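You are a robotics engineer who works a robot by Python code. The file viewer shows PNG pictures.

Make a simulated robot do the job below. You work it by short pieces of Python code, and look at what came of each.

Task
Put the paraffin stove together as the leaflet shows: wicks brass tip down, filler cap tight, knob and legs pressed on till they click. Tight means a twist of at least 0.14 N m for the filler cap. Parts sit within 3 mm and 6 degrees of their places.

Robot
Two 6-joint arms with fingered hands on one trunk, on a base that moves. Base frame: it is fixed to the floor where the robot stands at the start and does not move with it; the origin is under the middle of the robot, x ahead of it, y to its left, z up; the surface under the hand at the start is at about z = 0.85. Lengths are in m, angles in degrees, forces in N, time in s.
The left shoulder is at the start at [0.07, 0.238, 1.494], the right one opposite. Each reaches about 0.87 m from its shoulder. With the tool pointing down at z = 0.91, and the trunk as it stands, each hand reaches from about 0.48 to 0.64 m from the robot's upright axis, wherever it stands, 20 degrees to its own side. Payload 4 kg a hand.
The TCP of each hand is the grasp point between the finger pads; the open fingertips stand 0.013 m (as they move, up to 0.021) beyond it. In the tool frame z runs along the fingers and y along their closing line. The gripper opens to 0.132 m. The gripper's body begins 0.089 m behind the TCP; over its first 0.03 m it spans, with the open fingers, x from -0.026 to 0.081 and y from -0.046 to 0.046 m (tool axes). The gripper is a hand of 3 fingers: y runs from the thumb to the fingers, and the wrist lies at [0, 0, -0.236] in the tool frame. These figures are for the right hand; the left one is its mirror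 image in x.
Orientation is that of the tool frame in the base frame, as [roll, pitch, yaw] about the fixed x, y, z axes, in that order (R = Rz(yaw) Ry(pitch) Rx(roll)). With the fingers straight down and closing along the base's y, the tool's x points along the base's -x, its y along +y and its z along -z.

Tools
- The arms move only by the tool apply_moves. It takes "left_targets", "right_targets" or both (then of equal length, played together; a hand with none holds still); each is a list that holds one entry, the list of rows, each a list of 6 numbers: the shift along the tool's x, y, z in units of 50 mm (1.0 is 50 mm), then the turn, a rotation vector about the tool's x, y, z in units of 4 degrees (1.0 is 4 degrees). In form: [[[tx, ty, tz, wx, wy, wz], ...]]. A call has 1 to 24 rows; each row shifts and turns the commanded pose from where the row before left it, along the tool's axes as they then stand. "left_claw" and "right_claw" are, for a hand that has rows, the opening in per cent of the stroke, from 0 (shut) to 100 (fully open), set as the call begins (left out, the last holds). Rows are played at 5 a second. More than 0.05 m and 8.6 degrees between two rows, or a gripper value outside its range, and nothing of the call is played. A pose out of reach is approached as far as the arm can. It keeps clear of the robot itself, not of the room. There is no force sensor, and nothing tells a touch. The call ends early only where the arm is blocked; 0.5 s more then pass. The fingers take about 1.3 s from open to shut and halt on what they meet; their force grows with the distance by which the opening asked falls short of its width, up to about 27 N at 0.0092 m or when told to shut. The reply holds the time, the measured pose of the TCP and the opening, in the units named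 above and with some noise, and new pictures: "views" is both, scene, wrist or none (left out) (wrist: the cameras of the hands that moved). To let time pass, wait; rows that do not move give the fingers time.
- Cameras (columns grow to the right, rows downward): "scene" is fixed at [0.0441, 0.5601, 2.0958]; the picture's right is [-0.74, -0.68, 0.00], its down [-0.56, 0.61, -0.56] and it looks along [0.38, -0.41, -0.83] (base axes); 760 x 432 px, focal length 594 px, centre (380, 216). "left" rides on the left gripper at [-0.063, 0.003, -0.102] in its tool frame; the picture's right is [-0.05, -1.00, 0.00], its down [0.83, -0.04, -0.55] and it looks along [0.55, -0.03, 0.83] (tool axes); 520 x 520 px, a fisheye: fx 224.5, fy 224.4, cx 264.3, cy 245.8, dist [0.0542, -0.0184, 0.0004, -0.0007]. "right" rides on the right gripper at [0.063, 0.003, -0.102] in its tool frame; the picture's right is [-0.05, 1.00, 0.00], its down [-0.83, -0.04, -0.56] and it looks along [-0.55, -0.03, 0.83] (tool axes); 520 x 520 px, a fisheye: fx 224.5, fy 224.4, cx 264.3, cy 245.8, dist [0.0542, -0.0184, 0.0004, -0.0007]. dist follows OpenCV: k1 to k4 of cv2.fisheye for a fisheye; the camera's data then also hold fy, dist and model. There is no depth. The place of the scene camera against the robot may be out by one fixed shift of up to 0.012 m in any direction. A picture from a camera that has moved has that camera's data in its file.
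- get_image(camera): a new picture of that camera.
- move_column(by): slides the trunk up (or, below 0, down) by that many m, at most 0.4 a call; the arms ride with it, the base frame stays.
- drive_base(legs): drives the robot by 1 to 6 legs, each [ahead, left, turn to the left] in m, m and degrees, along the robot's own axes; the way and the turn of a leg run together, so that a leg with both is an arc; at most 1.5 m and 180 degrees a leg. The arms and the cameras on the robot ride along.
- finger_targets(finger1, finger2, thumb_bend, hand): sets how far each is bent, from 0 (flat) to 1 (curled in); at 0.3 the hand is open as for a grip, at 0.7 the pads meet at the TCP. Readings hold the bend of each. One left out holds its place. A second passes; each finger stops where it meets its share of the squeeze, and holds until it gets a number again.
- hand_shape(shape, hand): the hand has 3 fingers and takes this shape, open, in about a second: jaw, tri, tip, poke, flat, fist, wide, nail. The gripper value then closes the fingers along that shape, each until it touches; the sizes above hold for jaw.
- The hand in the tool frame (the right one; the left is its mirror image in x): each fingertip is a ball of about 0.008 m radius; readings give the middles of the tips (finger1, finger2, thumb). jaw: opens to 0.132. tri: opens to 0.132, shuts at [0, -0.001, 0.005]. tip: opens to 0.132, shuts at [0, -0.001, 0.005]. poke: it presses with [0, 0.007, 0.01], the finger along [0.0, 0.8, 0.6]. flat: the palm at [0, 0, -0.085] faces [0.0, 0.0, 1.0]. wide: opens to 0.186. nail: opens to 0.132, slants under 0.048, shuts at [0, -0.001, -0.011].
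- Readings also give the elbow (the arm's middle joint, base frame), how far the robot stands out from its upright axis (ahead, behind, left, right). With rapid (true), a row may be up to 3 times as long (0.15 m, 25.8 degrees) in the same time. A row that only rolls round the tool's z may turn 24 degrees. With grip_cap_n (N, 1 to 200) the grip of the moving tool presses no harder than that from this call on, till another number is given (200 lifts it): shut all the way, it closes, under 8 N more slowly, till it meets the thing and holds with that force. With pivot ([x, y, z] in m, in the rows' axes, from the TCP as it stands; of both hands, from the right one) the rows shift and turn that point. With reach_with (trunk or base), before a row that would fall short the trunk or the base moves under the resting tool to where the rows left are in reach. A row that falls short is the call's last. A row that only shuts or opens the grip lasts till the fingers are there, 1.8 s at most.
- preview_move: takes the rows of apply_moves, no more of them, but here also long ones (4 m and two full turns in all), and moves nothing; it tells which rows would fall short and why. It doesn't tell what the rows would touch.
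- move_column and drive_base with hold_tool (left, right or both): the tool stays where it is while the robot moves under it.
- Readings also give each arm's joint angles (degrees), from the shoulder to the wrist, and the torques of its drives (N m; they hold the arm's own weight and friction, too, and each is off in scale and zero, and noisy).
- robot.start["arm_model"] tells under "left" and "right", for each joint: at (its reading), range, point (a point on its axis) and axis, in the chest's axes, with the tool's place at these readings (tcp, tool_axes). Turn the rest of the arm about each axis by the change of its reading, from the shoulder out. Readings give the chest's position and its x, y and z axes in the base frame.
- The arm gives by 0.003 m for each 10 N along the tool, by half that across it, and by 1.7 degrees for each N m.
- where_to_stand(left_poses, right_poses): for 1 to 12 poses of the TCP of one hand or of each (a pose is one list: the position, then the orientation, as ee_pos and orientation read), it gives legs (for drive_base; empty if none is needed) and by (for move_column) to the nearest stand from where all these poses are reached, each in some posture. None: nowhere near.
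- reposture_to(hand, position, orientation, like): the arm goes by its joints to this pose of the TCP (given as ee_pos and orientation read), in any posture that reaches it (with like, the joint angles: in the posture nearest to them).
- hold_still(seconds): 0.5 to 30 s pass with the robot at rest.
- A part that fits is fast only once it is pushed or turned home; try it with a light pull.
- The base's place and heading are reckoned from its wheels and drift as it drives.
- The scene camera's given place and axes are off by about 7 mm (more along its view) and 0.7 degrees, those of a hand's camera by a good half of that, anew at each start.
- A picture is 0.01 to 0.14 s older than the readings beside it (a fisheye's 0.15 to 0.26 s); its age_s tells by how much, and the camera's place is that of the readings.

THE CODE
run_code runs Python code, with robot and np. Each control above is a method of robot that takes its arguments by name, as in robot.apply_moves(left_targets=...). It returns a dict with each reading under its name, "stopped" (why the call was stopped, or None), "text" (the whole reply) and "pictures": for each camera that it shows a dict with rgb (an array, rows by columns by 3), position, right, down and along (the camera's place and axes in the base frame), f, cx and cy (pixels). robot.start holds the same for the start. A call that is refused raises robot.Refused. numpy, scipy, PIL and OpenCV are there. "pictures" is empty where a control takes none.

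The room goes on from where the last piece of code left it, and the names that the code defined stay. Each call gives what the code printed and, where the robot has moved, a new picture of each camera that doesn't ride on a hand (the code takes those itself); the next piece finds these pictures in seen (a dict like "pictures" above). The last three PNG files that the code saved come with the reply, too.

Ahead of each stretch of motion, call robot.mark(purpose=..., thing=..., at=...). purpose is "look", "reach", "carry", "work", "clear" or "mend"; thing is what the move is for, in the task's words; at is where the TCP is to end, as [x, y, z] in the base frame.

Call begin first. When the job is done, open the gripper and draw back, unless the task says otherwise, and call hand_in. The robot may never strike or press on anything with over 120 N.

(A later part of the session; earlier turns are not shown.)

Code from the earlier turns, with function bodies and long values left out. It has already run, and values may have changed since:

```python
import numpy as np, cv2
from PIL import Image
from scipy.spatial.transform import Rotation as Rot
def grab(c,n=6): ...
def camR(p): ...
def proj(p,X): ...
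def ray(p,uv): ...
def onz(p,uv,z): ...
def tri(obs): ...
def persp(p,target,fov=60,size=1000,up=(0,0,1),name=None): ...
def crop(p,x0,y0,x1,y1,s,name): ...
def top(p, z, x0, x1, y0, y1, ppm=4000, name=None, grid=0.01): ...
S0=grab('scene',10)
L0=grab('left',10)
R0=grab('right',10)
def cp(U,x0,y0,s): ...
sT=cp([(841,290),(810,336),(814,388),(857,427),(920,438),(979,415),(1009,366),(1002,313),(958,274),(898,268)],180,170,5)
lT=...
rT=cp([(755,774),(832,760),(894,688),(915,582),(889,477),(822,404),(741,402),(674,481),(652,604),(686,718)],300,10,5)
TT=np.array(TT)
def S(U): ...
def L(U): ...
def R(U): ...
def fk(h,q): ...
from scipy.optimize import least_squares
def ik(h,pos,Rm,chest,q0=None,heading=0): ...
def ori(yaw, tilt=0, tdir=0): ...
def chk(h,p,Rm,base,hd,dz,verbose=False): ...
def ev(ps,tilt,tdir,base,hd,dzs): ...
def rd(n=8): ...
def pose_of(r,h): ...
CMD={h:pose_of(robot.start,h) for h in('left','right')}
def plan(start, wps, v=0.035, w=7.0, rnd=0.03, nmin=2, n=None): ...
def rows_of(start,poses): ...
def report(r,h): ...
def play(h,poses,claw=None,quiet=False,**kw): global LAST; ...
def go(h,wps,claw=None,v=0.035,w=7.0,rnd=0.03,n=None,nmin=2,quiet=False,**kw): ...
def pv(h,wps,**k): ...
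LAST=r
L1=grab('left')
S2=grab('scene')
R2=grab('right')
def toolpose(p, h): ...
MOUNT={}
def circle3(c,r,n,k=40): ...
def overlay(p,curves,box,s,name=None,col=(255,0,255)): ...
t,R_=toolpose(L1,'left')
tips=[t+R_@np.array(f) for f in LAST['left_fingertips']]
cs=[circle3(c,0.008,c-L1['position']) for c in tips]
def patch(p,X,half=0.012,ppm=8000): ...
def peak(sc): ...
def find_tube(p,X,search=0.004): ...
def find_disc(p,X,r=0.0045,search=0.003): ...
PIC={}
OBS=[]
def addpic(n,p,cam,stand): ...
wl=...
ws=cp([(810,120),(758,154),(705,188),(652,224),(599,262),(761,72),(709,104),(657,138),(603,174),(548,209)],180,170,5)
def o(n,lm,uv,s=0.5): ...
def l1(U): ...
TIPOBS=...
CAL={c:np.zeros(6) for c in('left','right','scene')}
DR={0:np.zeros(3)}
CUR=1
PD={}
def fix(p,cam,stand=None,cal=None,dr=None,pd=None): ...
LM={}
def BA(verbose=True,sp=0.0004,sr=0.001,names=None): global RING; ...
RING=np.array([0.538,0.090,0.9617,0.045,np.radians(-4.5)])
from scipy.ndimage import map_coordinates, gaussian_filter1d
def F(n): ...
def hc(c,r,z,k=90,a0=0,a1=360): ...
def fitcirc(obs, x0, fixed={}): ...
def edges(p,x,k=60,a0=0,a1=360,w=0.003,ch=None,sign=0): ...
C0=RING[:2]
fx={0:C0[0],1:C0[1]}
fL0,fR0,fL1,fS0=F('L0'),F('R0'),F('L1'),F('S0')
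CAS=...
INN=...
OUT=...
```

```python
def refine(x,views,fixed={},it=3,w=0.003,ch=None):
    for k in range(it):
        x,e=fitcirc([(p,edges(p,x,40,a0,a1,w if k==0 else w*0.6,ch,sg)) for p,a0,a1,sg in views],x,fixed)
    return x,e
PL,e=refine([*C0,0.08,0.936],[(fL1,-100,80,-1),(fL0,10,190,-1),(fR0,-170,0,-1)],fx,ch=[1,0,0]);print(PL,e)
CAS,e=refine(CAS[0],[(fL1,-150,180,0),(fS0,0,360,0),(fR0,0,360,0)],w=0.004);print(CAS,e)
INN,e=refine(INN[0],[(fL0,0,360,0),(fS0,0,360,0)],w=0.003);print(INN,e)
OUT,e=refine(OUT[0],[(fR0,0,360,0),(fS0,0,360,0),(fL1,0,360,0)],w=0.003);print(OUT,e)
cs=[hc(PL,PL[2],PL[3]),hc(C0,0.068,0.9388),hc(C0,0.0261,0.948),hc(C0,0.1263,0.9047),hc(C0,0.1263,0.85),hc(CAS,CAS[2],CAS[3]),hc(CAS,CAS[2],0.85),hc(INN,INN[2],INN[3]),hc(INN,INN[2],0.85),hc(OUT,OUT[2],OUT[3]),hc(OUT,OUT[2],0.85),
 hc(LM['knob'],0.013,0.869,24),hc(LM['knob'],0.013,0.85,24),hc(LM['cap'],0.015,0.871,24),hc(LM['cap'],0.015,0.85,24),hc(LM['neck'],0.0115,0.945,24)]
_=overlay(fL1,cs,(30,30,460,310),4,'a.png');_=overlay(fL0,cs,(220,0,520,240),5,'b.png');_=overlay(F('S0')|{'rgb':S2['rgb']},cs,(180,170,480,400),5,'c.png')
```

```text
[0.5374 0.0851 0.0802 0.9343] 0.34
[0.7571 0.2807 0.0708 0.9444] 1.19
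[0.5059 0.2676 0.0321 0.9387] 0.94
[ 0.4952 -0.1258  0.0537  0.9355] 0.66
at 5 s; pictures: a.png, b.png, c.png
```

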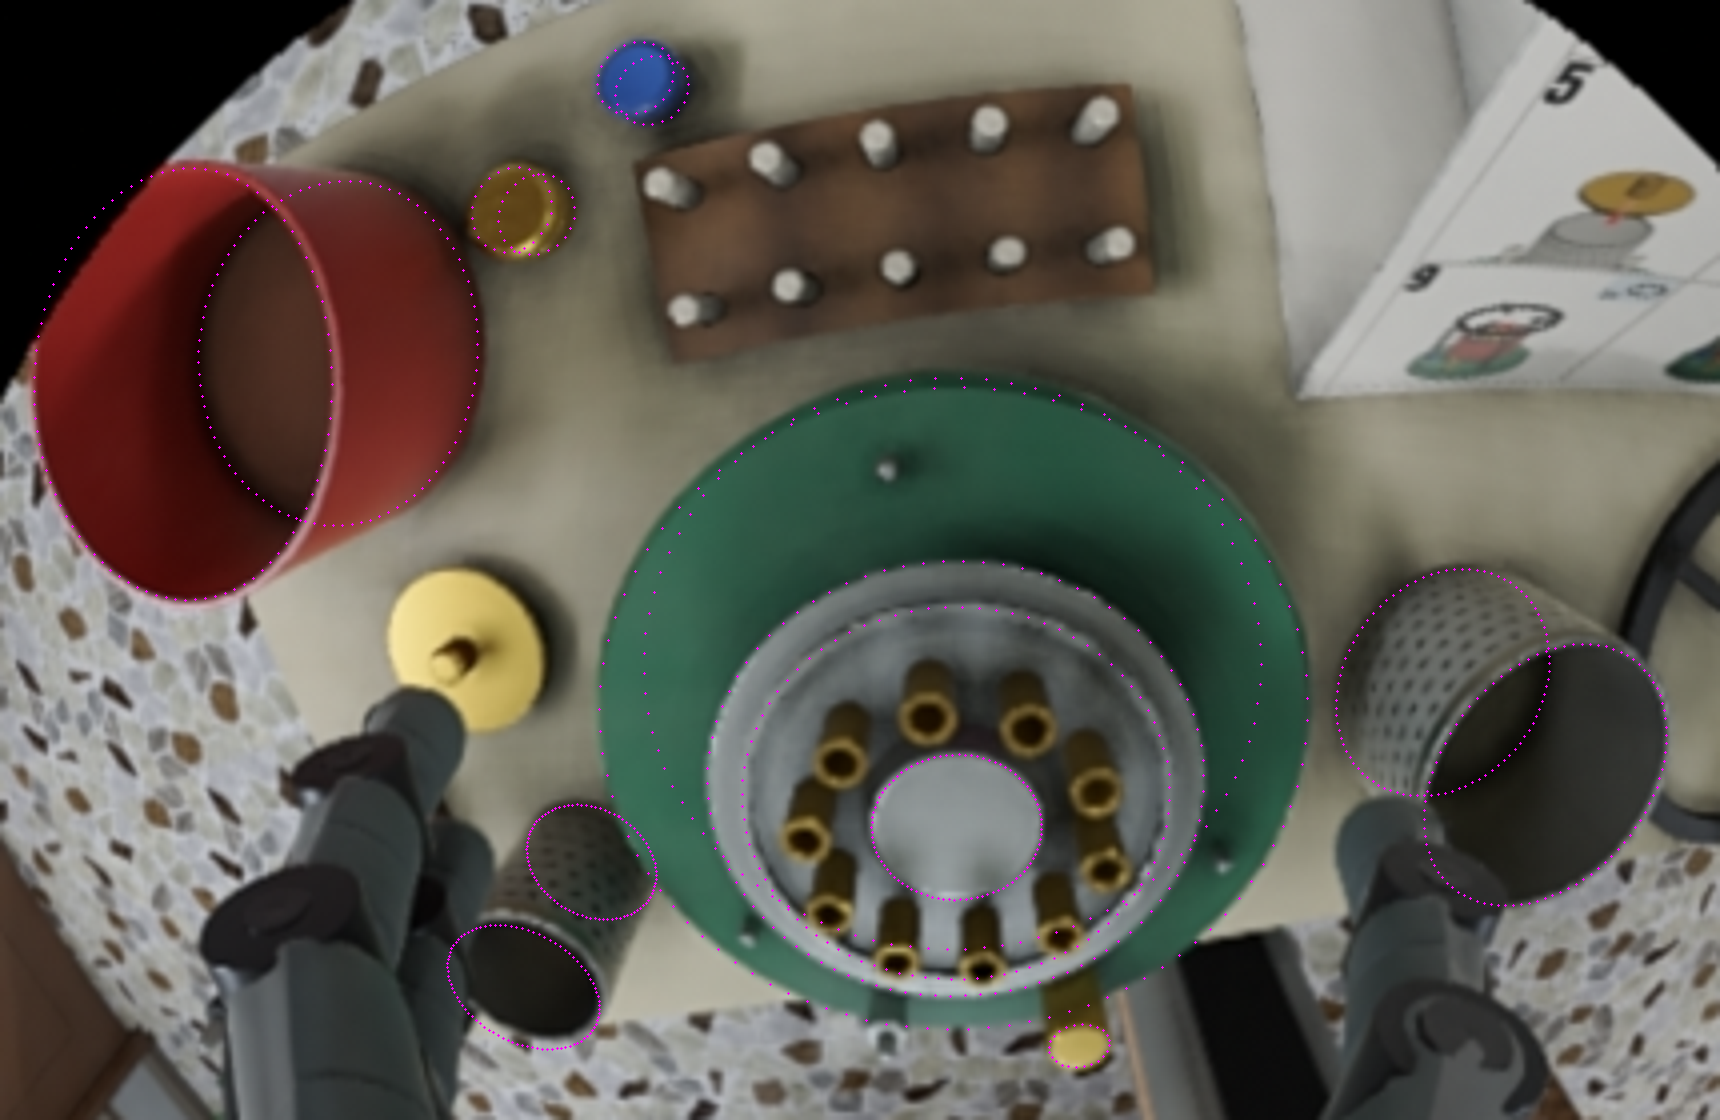

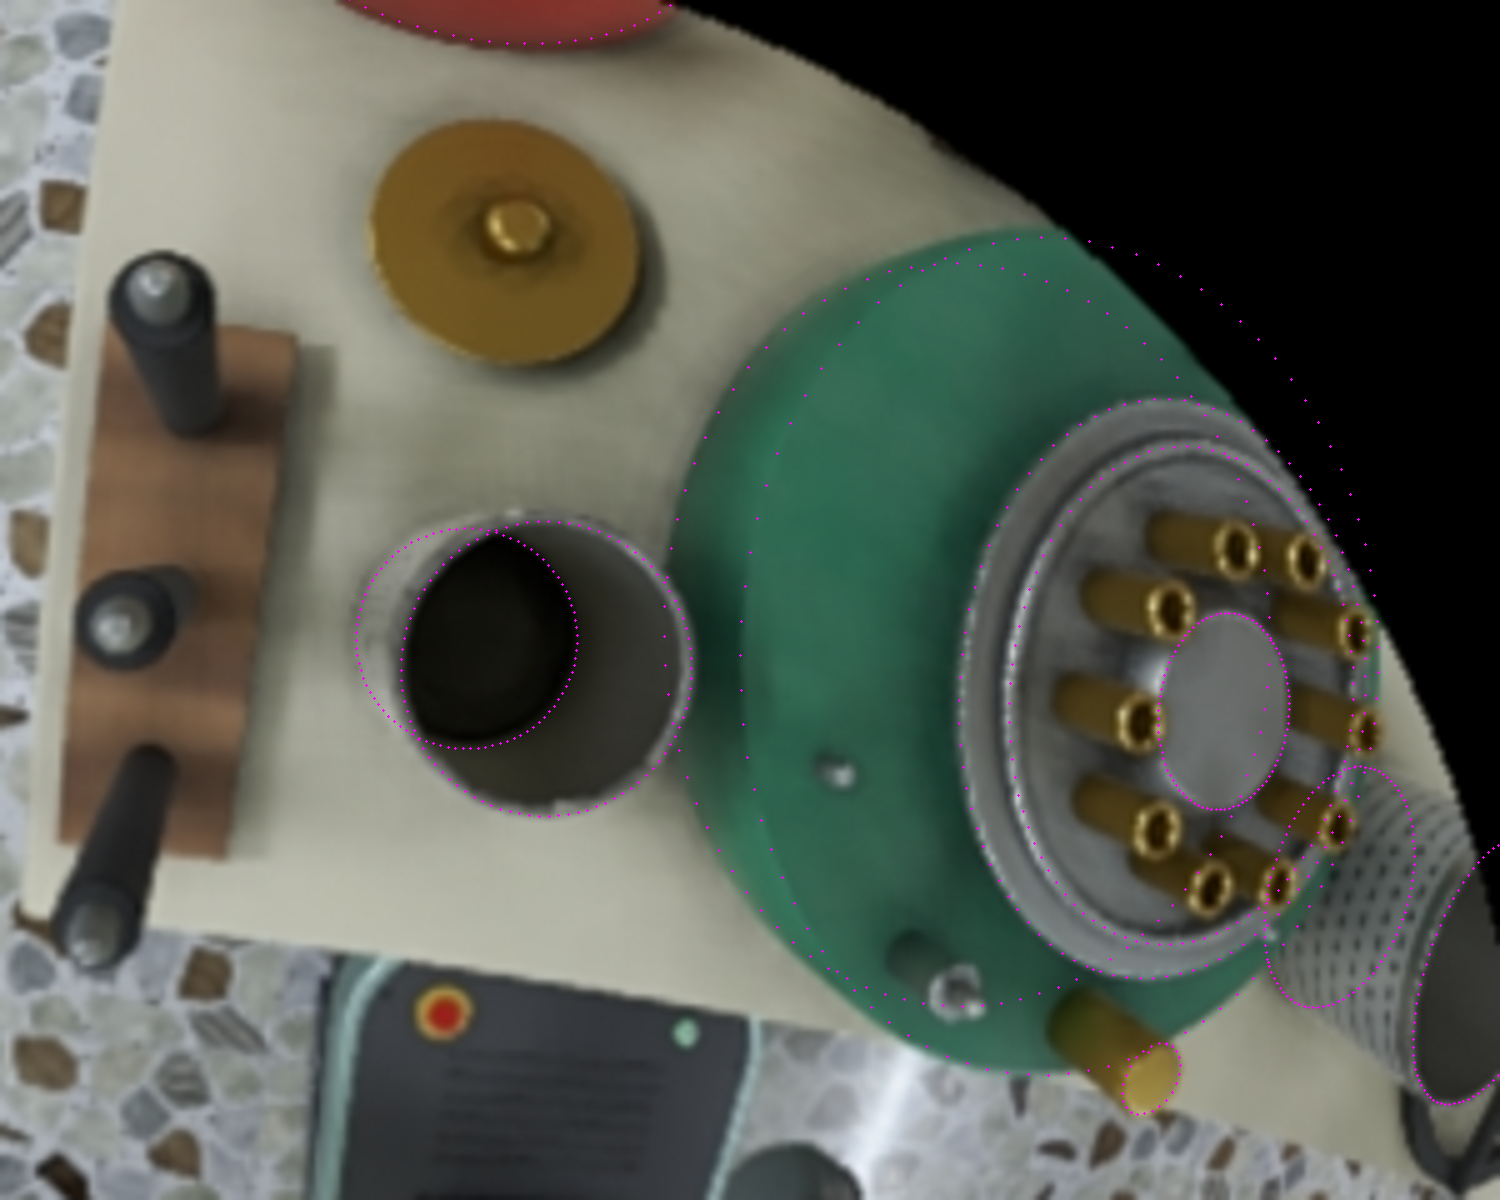

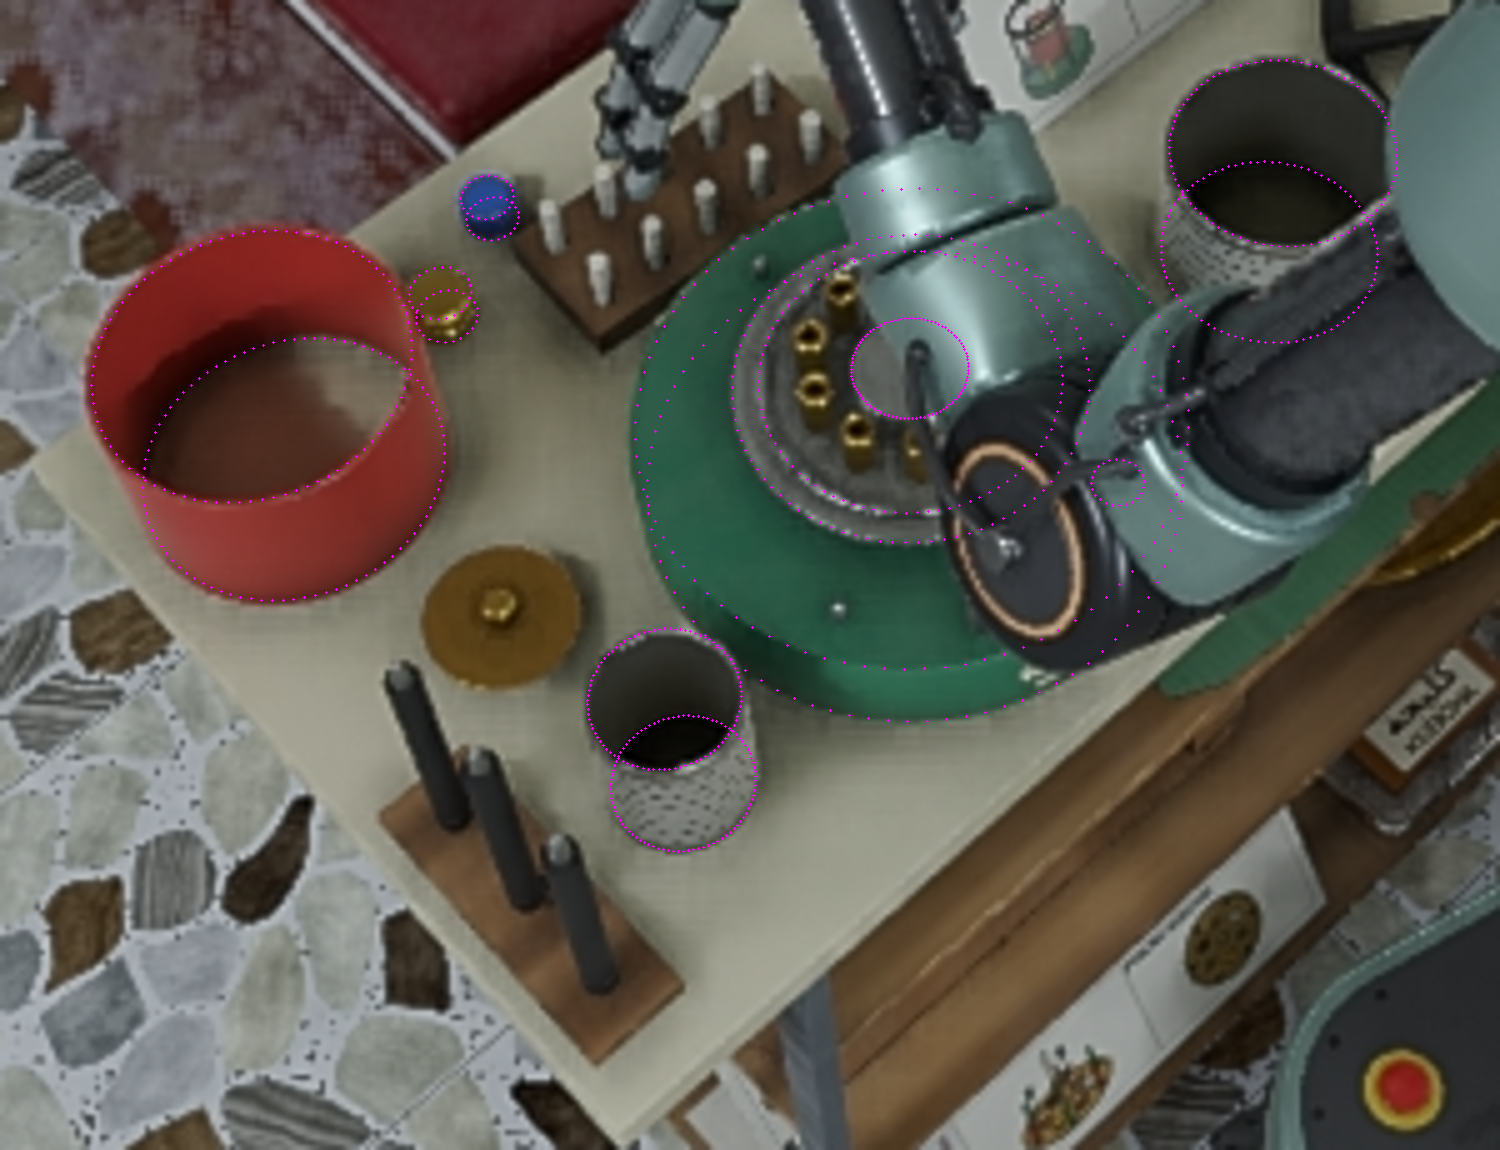

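```python
robot.mark(purpose='reach',thing='knob',at=[0.793,0.1225,0.872])
r=robot.hand_shape(shape='tip',hand='left'); print(r['left_fingertips'],r['left_bend'],r['left_width'])
CMD['left']=(toolpose(L1,'left')[0],toolpose(L1,'left')[1]); print(CMD['left'][0],Rot.from_matrix(CMD['left'][1]).as_euler('xyz',degrees=True))
Rk=ori(158,7,0)
BASE=(0.0756-0.002,-0.1029-0.002);HD=-17.9
print(chk('left',[0.793,0.1225,1.03],Rk,BASE,HD,0),chk('left',[0.793,0.1225,0.872],Rk,BASE,HD,-0.12),chk('left',[0.443,0.1366,0.99],Rk,BASE,HD,0))
pv('left',[([0.793,0.1225,1.035],Rk)])
```

```text
[[-0.0122, 0.0744, 0.005], [0.0115, 0.0741, 0.0051], [-0.0003, -0.0749, 0.004]] [0.3, 0.3, 0.3] 0.1318
[0.6152 0.0746 1.0776] [179.9923  -0.1626 161.9551]
(np.float64(29.276731798913218), array([ 38.2086,  20.7965,   0.    ,  52.5326,  15.5684, -85.7233,  73.4155]), array([0.4483, 0.1441, 1.2784])) (np.float64(23.77081993956361), array([ 39.4945,  19.5419,   0.    ,  43.7708,  14.5425, -78.2962,  71.9291]), array([0.4523, 0.1359, 1.1613])) (np.float64(17.202018586197923), array([-34.4867,  38.2278,   0.    , 126.798 ,  26.3233, -81.0027, 108.1984]), array([0.1634, 0.325 , 1.2702]))
every row is in reach
left fingertips at the last pose, as now bent (base frame): [[0.831, 0.187, 1.036], [0.809, 0.196, 1.033], [0.765, 0.054, 1.029]]
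at 6 s; pictures: scene
```

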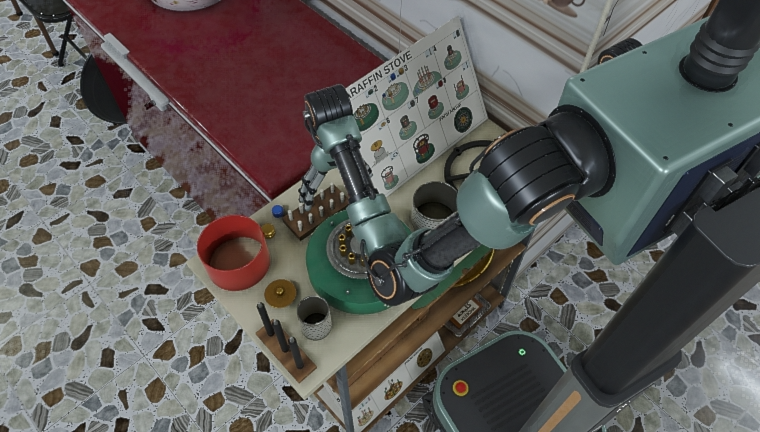

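```python
def snap(name,h='left',n=6):
    p=grab(h,n); addpic(name,p,h,CUR); t,R_=toolpose(p,h)
    print(name,'tool by cam',t,'err mm',np.round((t-CMD[h][0])*1000,1),'rot',np.round(np.degrees(Rot.from_matrix(R_@CMD[h][1].T).as_rotvec()),2))
    return F(name)
def column(by,**k):
    global LAST
    z0=LAST['chest position'][2]; r=robot.move_column(by=by,**k); LAST=r
    for h in CMD:
        if k.get('hold_tool') not in (h,'both'): CMD[h]=(CMD[h][0]+[0,0,by],CMD[h][1])
    print('chest',z0,'->',r['chest position'][2],r['trunk travel left (down, up)']); report(r,'left'); return r
r=go('left',[([0.793,0.1225,1.035],Rk)],claw=32)
print(r['left_fingertips'],r['left_bend'],r['chest position'])
f2=snap('L2')
r=column(-0.12)
print(r['left_fingertips'],r['left_bend'],r['left_width'])
f3=snap('L3')
cs=[hc(LM['knob'],0.013,0.869,24),hc(LM['knob'],0.013,0.85,24),hc(LM['cap'],0.015,0.871,24)]+[hc(LM['W%d'%i],0.0045,0.9005,16) for i in range(10)]
t,R_=toolpose(PIC['L3'][0],'left'); tips=[t+R_@np.array(f) for f in LAST['left_fingertips']]
_=overlay(f2,cs,(60,40,460,400),4,'a.png')
_=overlay(f3,cs+[circle3(c,0.008,c-f3['position']) for c in tips],(110,100,460,400),5,'b.png')
```

```text
left t 8.1 pos [0.792  0.1234 1.0353] err mm [-1.   0.9  0.3] rot [-0.2  0.4  0.1] w 0.0468 stop None
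[[-0.0119, 0.0291, 0.006], [0.0123, 0.029, 0.005], [0.0001, -0.0357, 0.0041]] [0.58, 0.58, 0.54] [0.0795, -0.104, 1.4943]
L2 tool by cam [0.7918 0.1237 1.0345] err mm [-1.2  1.2 -0.5] rot [-0.2   0.47  0.01]
chest 1.4943 -> 1.3744 [-0.82, 0.12]
left t 10.0 pos [0.7928 0.1244 0.9154] err mm [-0.2  1.9  0.4] rot [-0.2  0.3  0.2] w 0.0407 stop None
[[-0.0127, 0.0289, 0.0056], [0.0125, 0.0292, 0.0057], [-0.0001, -0.0304, 0.0055]] [0.57, 0.57, 0.58] 0.0407
L3 tool by cam [0.7927 0.1241 0.9174] err mm [-0.3  1.6  2.4] rot [-0.11  0.27  0.11]
at 10 s; pictures: scene, a.png, b.png
```

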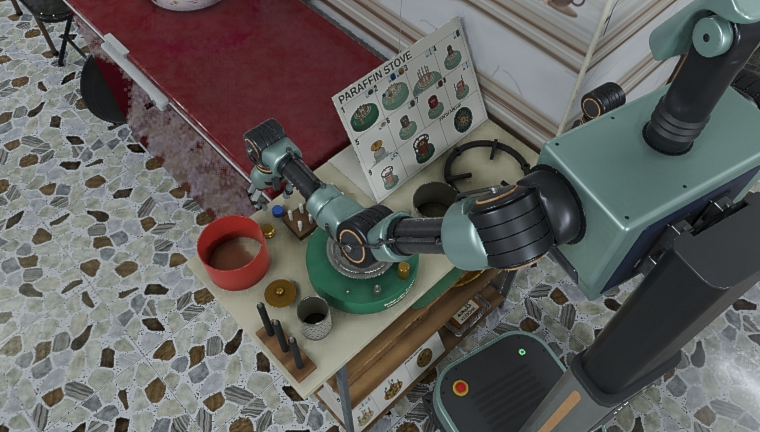

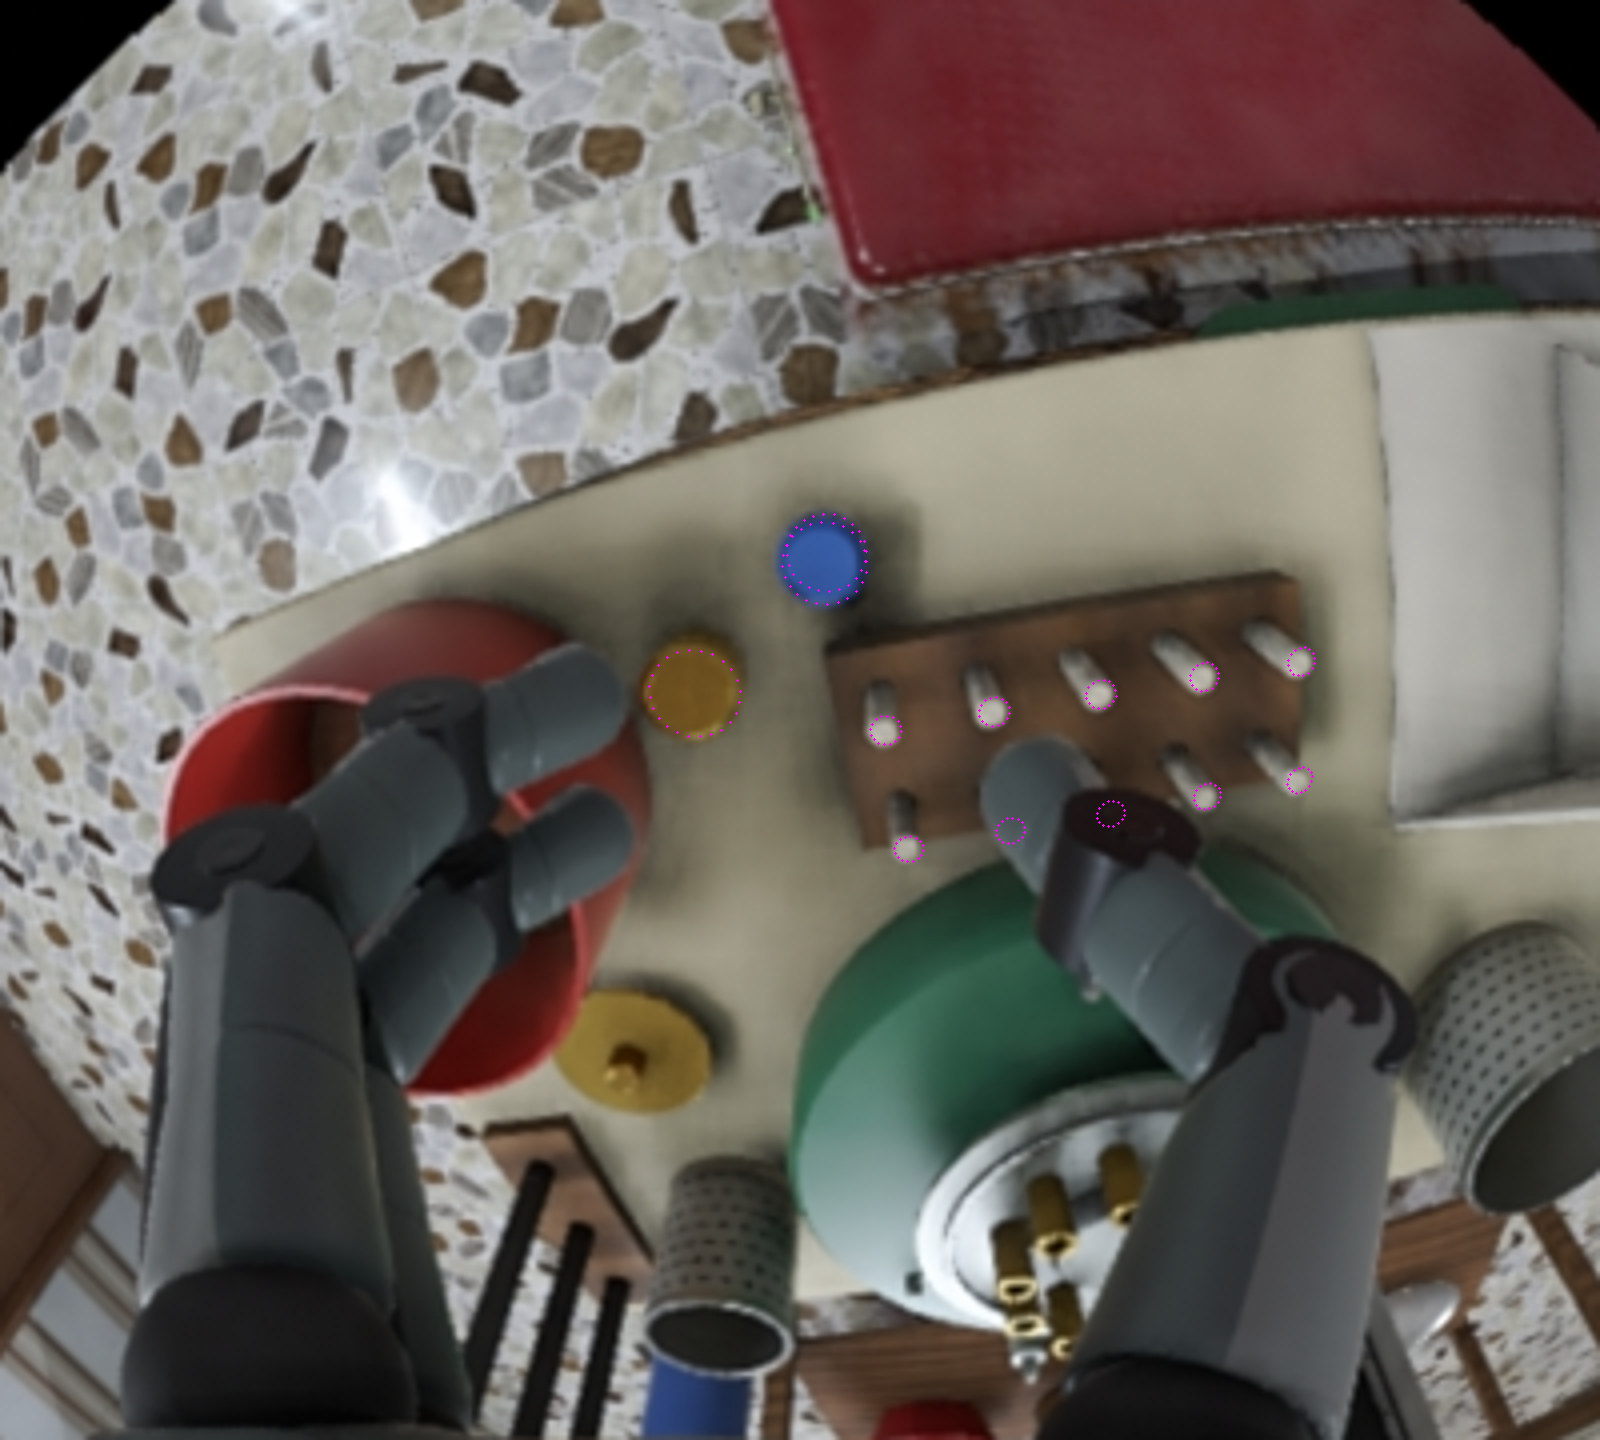

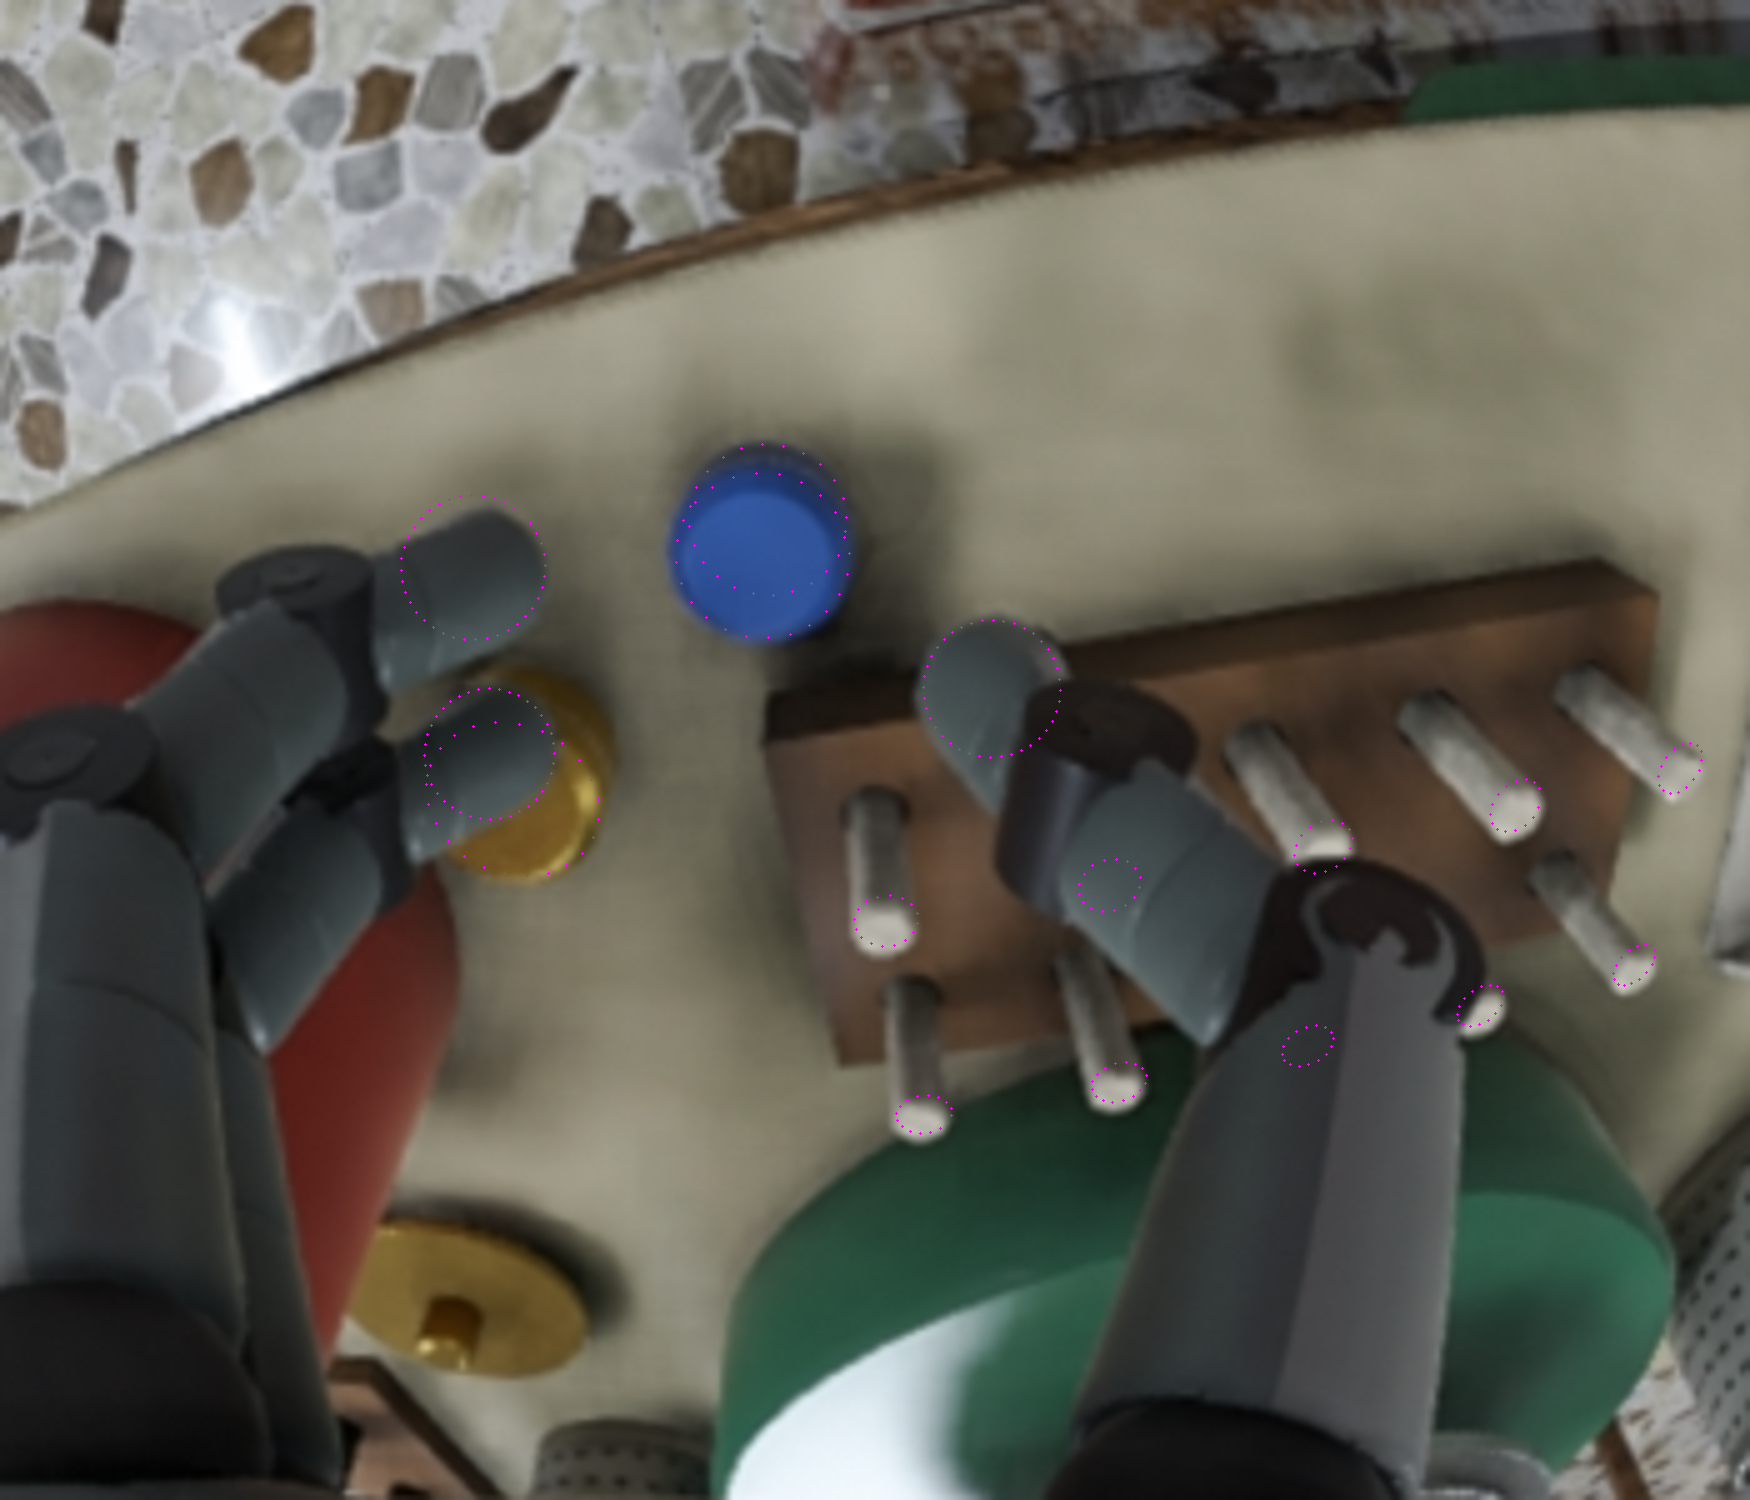

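```python
def add_w(n,ids,search=0.0025):
    p=F(n)
    for i in ids:
        u,s=find_disc(p,LM['W%d'%i],search=search); OBS.append((n,'W%d'%i,u,0.3))
def add_t(n,ids,search=0.003,sig=0.3):
    p=F(n)
    for i in ids:
        u,s=find_tube(p,LM['T%d'%i],search); OBS.append((n,'T%d'%i,u,sig))
add_w('L2',[0,1,4,5,6,7,8,9]); add_w('L3',[0,3,4,5,6,9]); add_t('L2',[0,1])
def c3(U): return cp(U,110,100,5)
ft=LAST['left_fingertips']
TIPOBS+=[(np.array([-0.012,0.029,0.0056]),c3([(500,508),(540,545),(545,580),(520,622)])),(np.array([0.012,0.029,0.0056]),c3([(520,686),(555,725),(550,775)])),(np.array([0,-0.0304,0.0055]),c3([(990,617),(935,640),(916,695),(1050,635)]))]
BA()
f1,f2,f3=F('L1'),F('L2'),F('L3')
KN,e=refine([*LM['knob'][:2],0.0135,0.867],[(f2,100,260,-1),(f3,80,260,-1),(f1,-70,110,-1)],ch=[-1,0,1],w=0.003);print('knob',KN,e)
KT,e=refine([*LM['knob'][:2],0.0115,0.87],[(f3,-90,60,-1),(f2,-90,60,-1)],fixed={0:KN[0],1:KN[1]},ch=[0,0,1],w=0.002);print('knob top',KT,e)
print([LM['W%d'%i] for i in range(10)])
def intool(name,uv,x,h='left'):
    p=F(name); t,R_=toolpose(fix(PIC[name][0],h,None,np.zeros(6),pd=PD.get(name)),h); o_=R_.T@(p['position']-t); d=ray(p,uv)@R_; return o_+d*((x-o_[0])/d[...,0])[...,None]
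print('finger joints',intool('L3',c3([(295,580),(50,760)]),-0.022),'thumb',intool('L3',c3([(1110,735),(1380,925)]),-0.010))
crop(PIC['L3'][0],230,170,350,340,9,'a.png')
t,R_=toolpose(PIC['L3'][0],'left')
_=overlay(f3,[hc(KN,KN[2],KN[3],40),hc(KT,KT[2],KT[3],40),hc(KN,KN[2],0.85,40)]+[hc(LM['W%d'%i],0.0045,z,20) for i in (4,9) for z in (LM['W9'][2],0.872)],(230,170,350,340),9,'b.png')
```

```text
left [ 5.2 -1.2 -3.5] [ 0.01 -0.07 -0.15] sd [0.5 0.5 1. ] [0.11 0.14 0.12]
right [-0.2 -3.7  3.3] [-0.18  0.13 -0.18] sd [1.6 1.6 1.3] [0.19 0.19 0.2 ]
scene [-4.8  3.9 15.8] [-0.14  0.15 -0.04] sd [5.3 5.5 4.9] [0.24 0.23 0.22]
drift {0: array([-0.0018,  0.0003,  0.0027])} ring [ 0.5374  0.0852  0.9629  0.0449 -0.0675] sd [0.89 0.67 1.25 0.15 2.98] tip r 0.0082
{'S0': 0.17, 'L0': 0.23, 'R0': 0.24, 'L1': 0.12, 'L2': 0.15, 'L3': 0.1, 'tips': 0.48}
{'L0': [-0.0, 0.0, -0.1], 'R0': [-0.0, -0.0, -0.1], 'L1': [0.1, 0.3, 0.2], 'L2': [-0.2, -0.3, 0.4], 'L3': [0.1, 0.0, -0.4]}
knob [0.7924 0.1228 0.0133 0.8679] 0.22
knob top [0.7924 0.1228 0.0119 0.873 ] 0.34
[array([ 0.6908, -0.0032,  0.9014]), array([0.6947, 0.0285, 0.9012]), array([0.6984, 0.0601, 0.9029]), array([0.7024, 0.092 , 0.9017]), array([0.7059, 0.1237, 0.9012]), array([ 0.7301, -0.0079,  0.9014]), array([0.7341, 0.0236, 0.9014]), array([0.7378, 0.0554, 0.9017]), array([0.7417, 0.0873, 0.9009]), array([0.7455, 0.119 , 0.9012])]
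finger joints [[-0.022   0.0394 -0.0175]
 [-0.022   0.0483 -0.0467]] thumb [[-0.01   -0.0366 -0.0185]
 [-0.01   -0.0538 -0.0447]]
at 10 s; pictures: a.png, b.png
```

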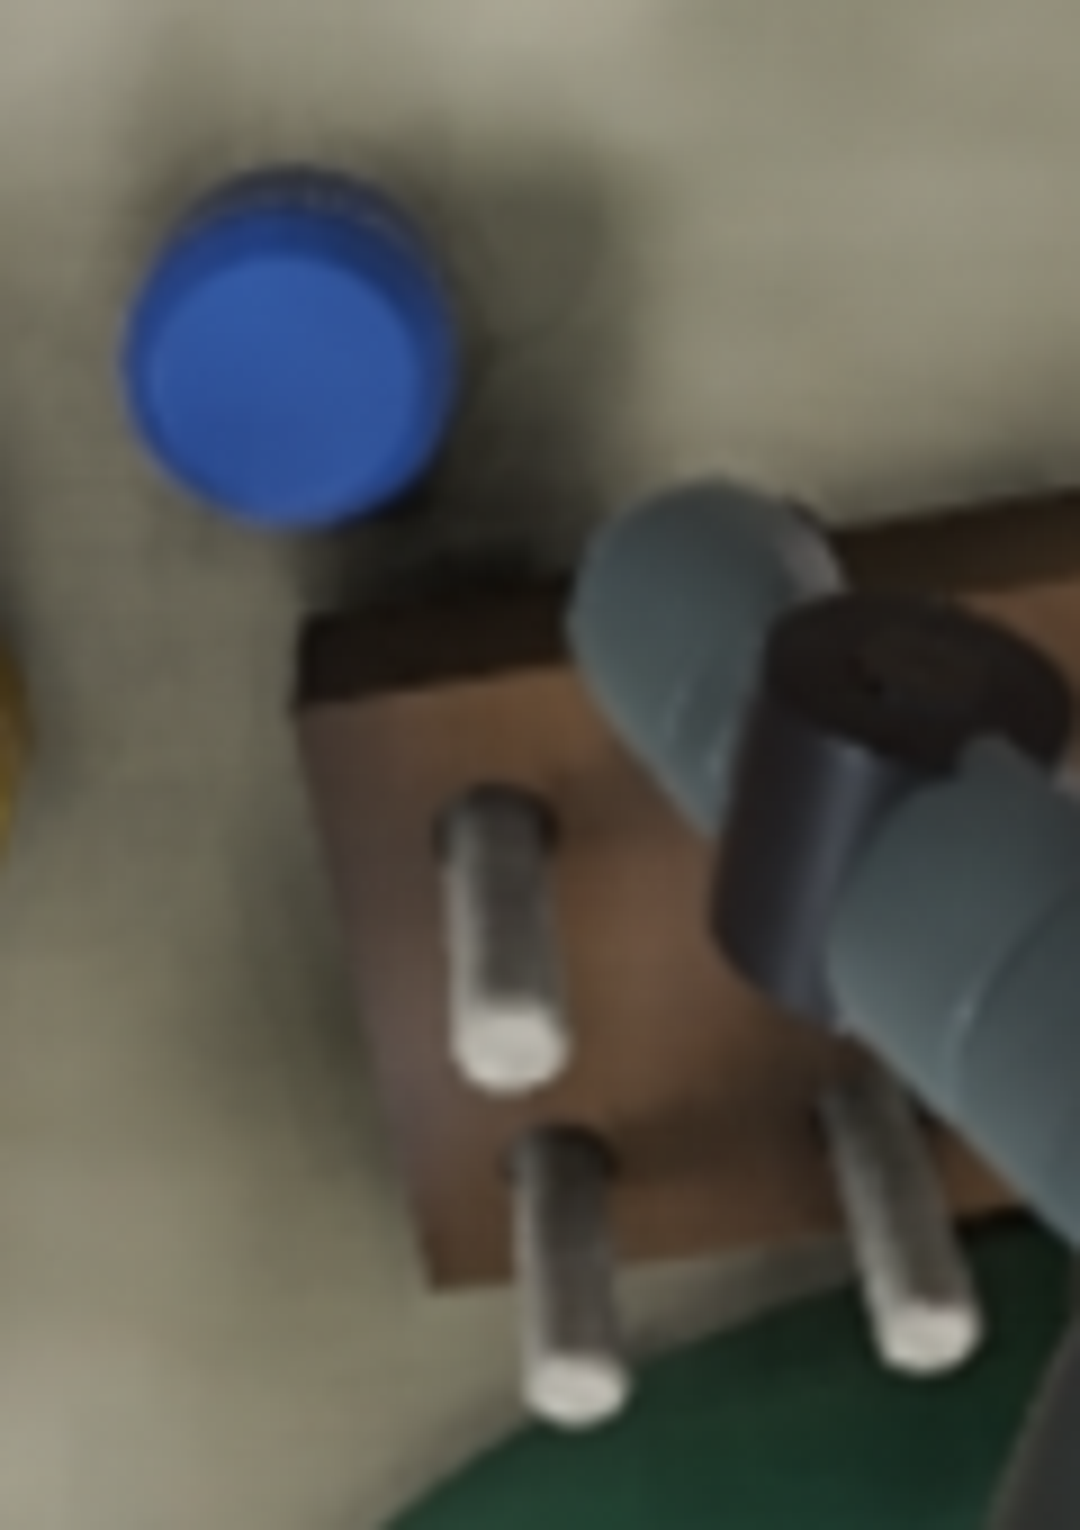

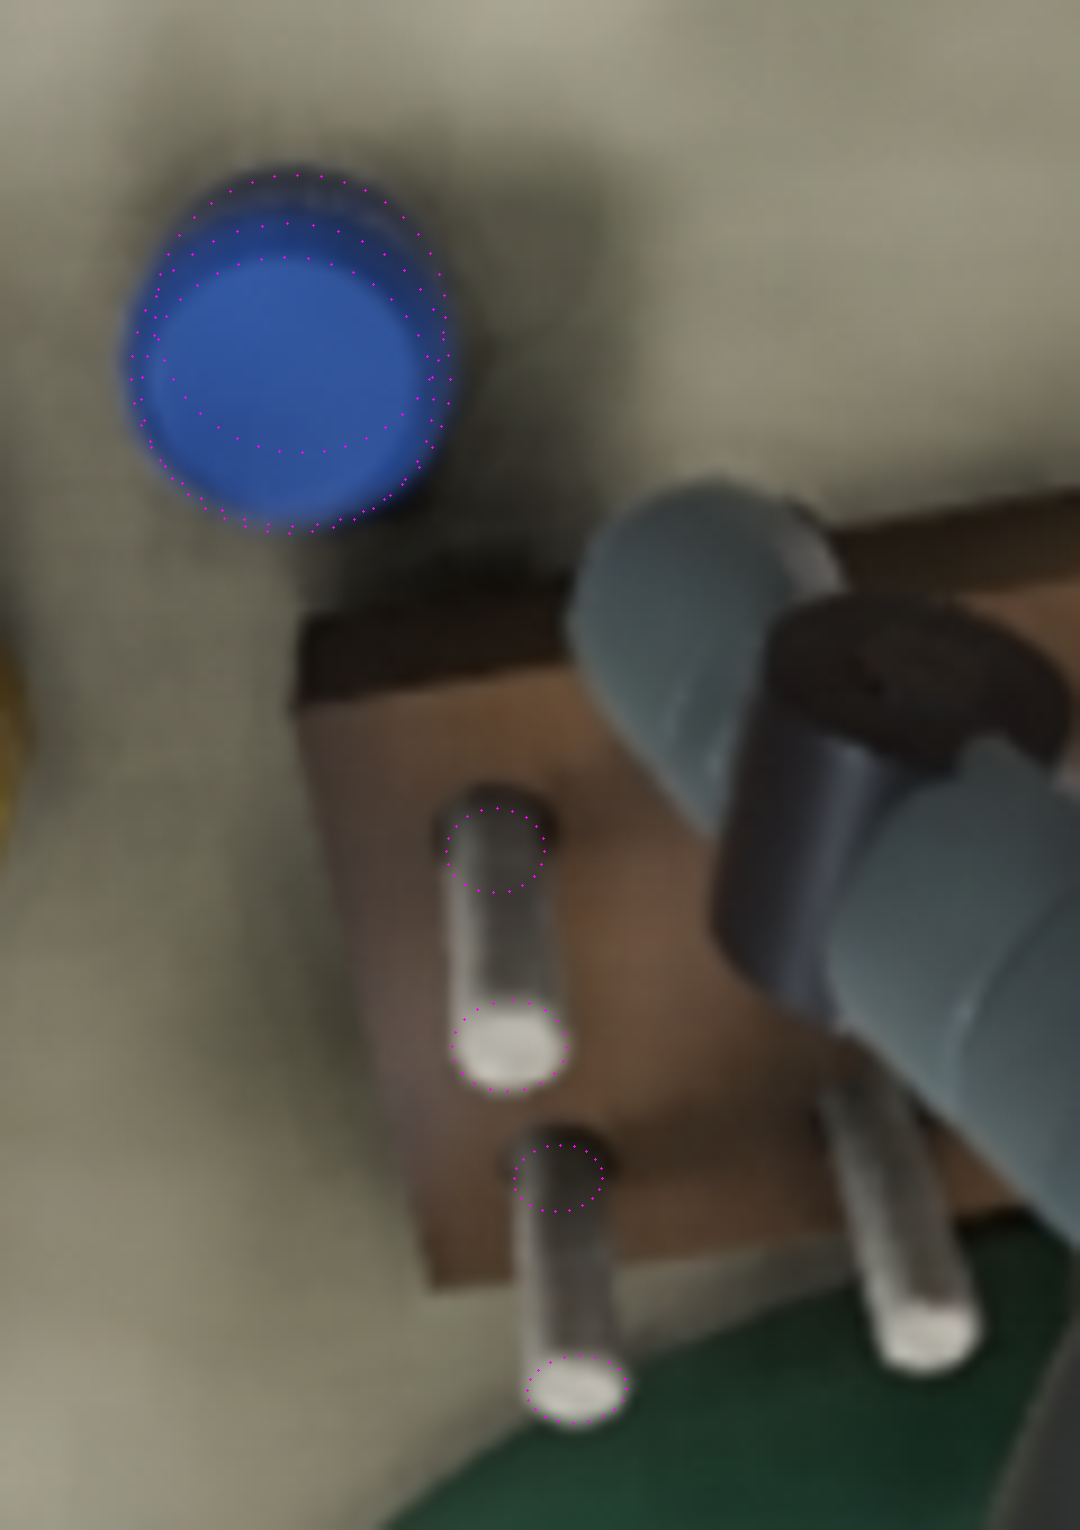

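```python
CMD['left']=(CMD['left'][0]+[-0.0005,0.0012,0.0005],CMD['left'][1])
def grip(h,claw,n=1,**kw):
    return play(h,[CMD[h]]*n,claw,**kw)
tg=np.array([0.7924,0.1228,0.8615])-Rk@[0,0.0018,0.0055]
robot.mark(purpose='reach',thing='knob',at=tg.tolist())
r=go('left',[(tg,Rk)],v=0.018)
f4=snap('L4')
r=grip('left',0); print(r['left_fingertips'],r['left_bend'],r['left_joint torques'])
f5=snap('L5')
cs=[hc(KN,KN[2],KN[3],40),hc(KT,KT[2],KT[3],40),hc(KN,KN[2],0.85,40)]
Image.fromarray(np.hstack([overlay(f4,cs,(190,180,350,320),5),overlay(f5,cs,(190,180,350,320),5)])).save('a.png')
```

```text
left t 11.8 pos [0.7895 0.1194 0.8663] err mm [-1.6 -1.7 -0.6] rot [-0.2  0.3  0.2] w 0.0407 stop None
L4 tool by cam [0.7905 0.1198 0.8674] err mm [-0.5 -1.3  0.5] rot [-0.06  0.34  0.13]
left t 13.1 pos [0.7896 0.1195 0.8662] err mm [-1.5 -1.6 -0.7] rot [-0.2  0.3  0.2] w 0.0196 stop None
[[-0.0118, 0.0182, 0.0047], [0.0121, 0.0158, 0.0046], [0.0003, -0.018, 0.0046]] [0.64, 0.65, 0.64] [14.74, 4.34, 0.18, 5.26, -0.05, 0.15, 0.0]
L5 tool by cam [0.7907 0.1199 0.8673] err mm [-0.4 -1.2  0.4] rot [-0.06  0.34  0.16]
at 13 s; pictures: scene, a.png
```

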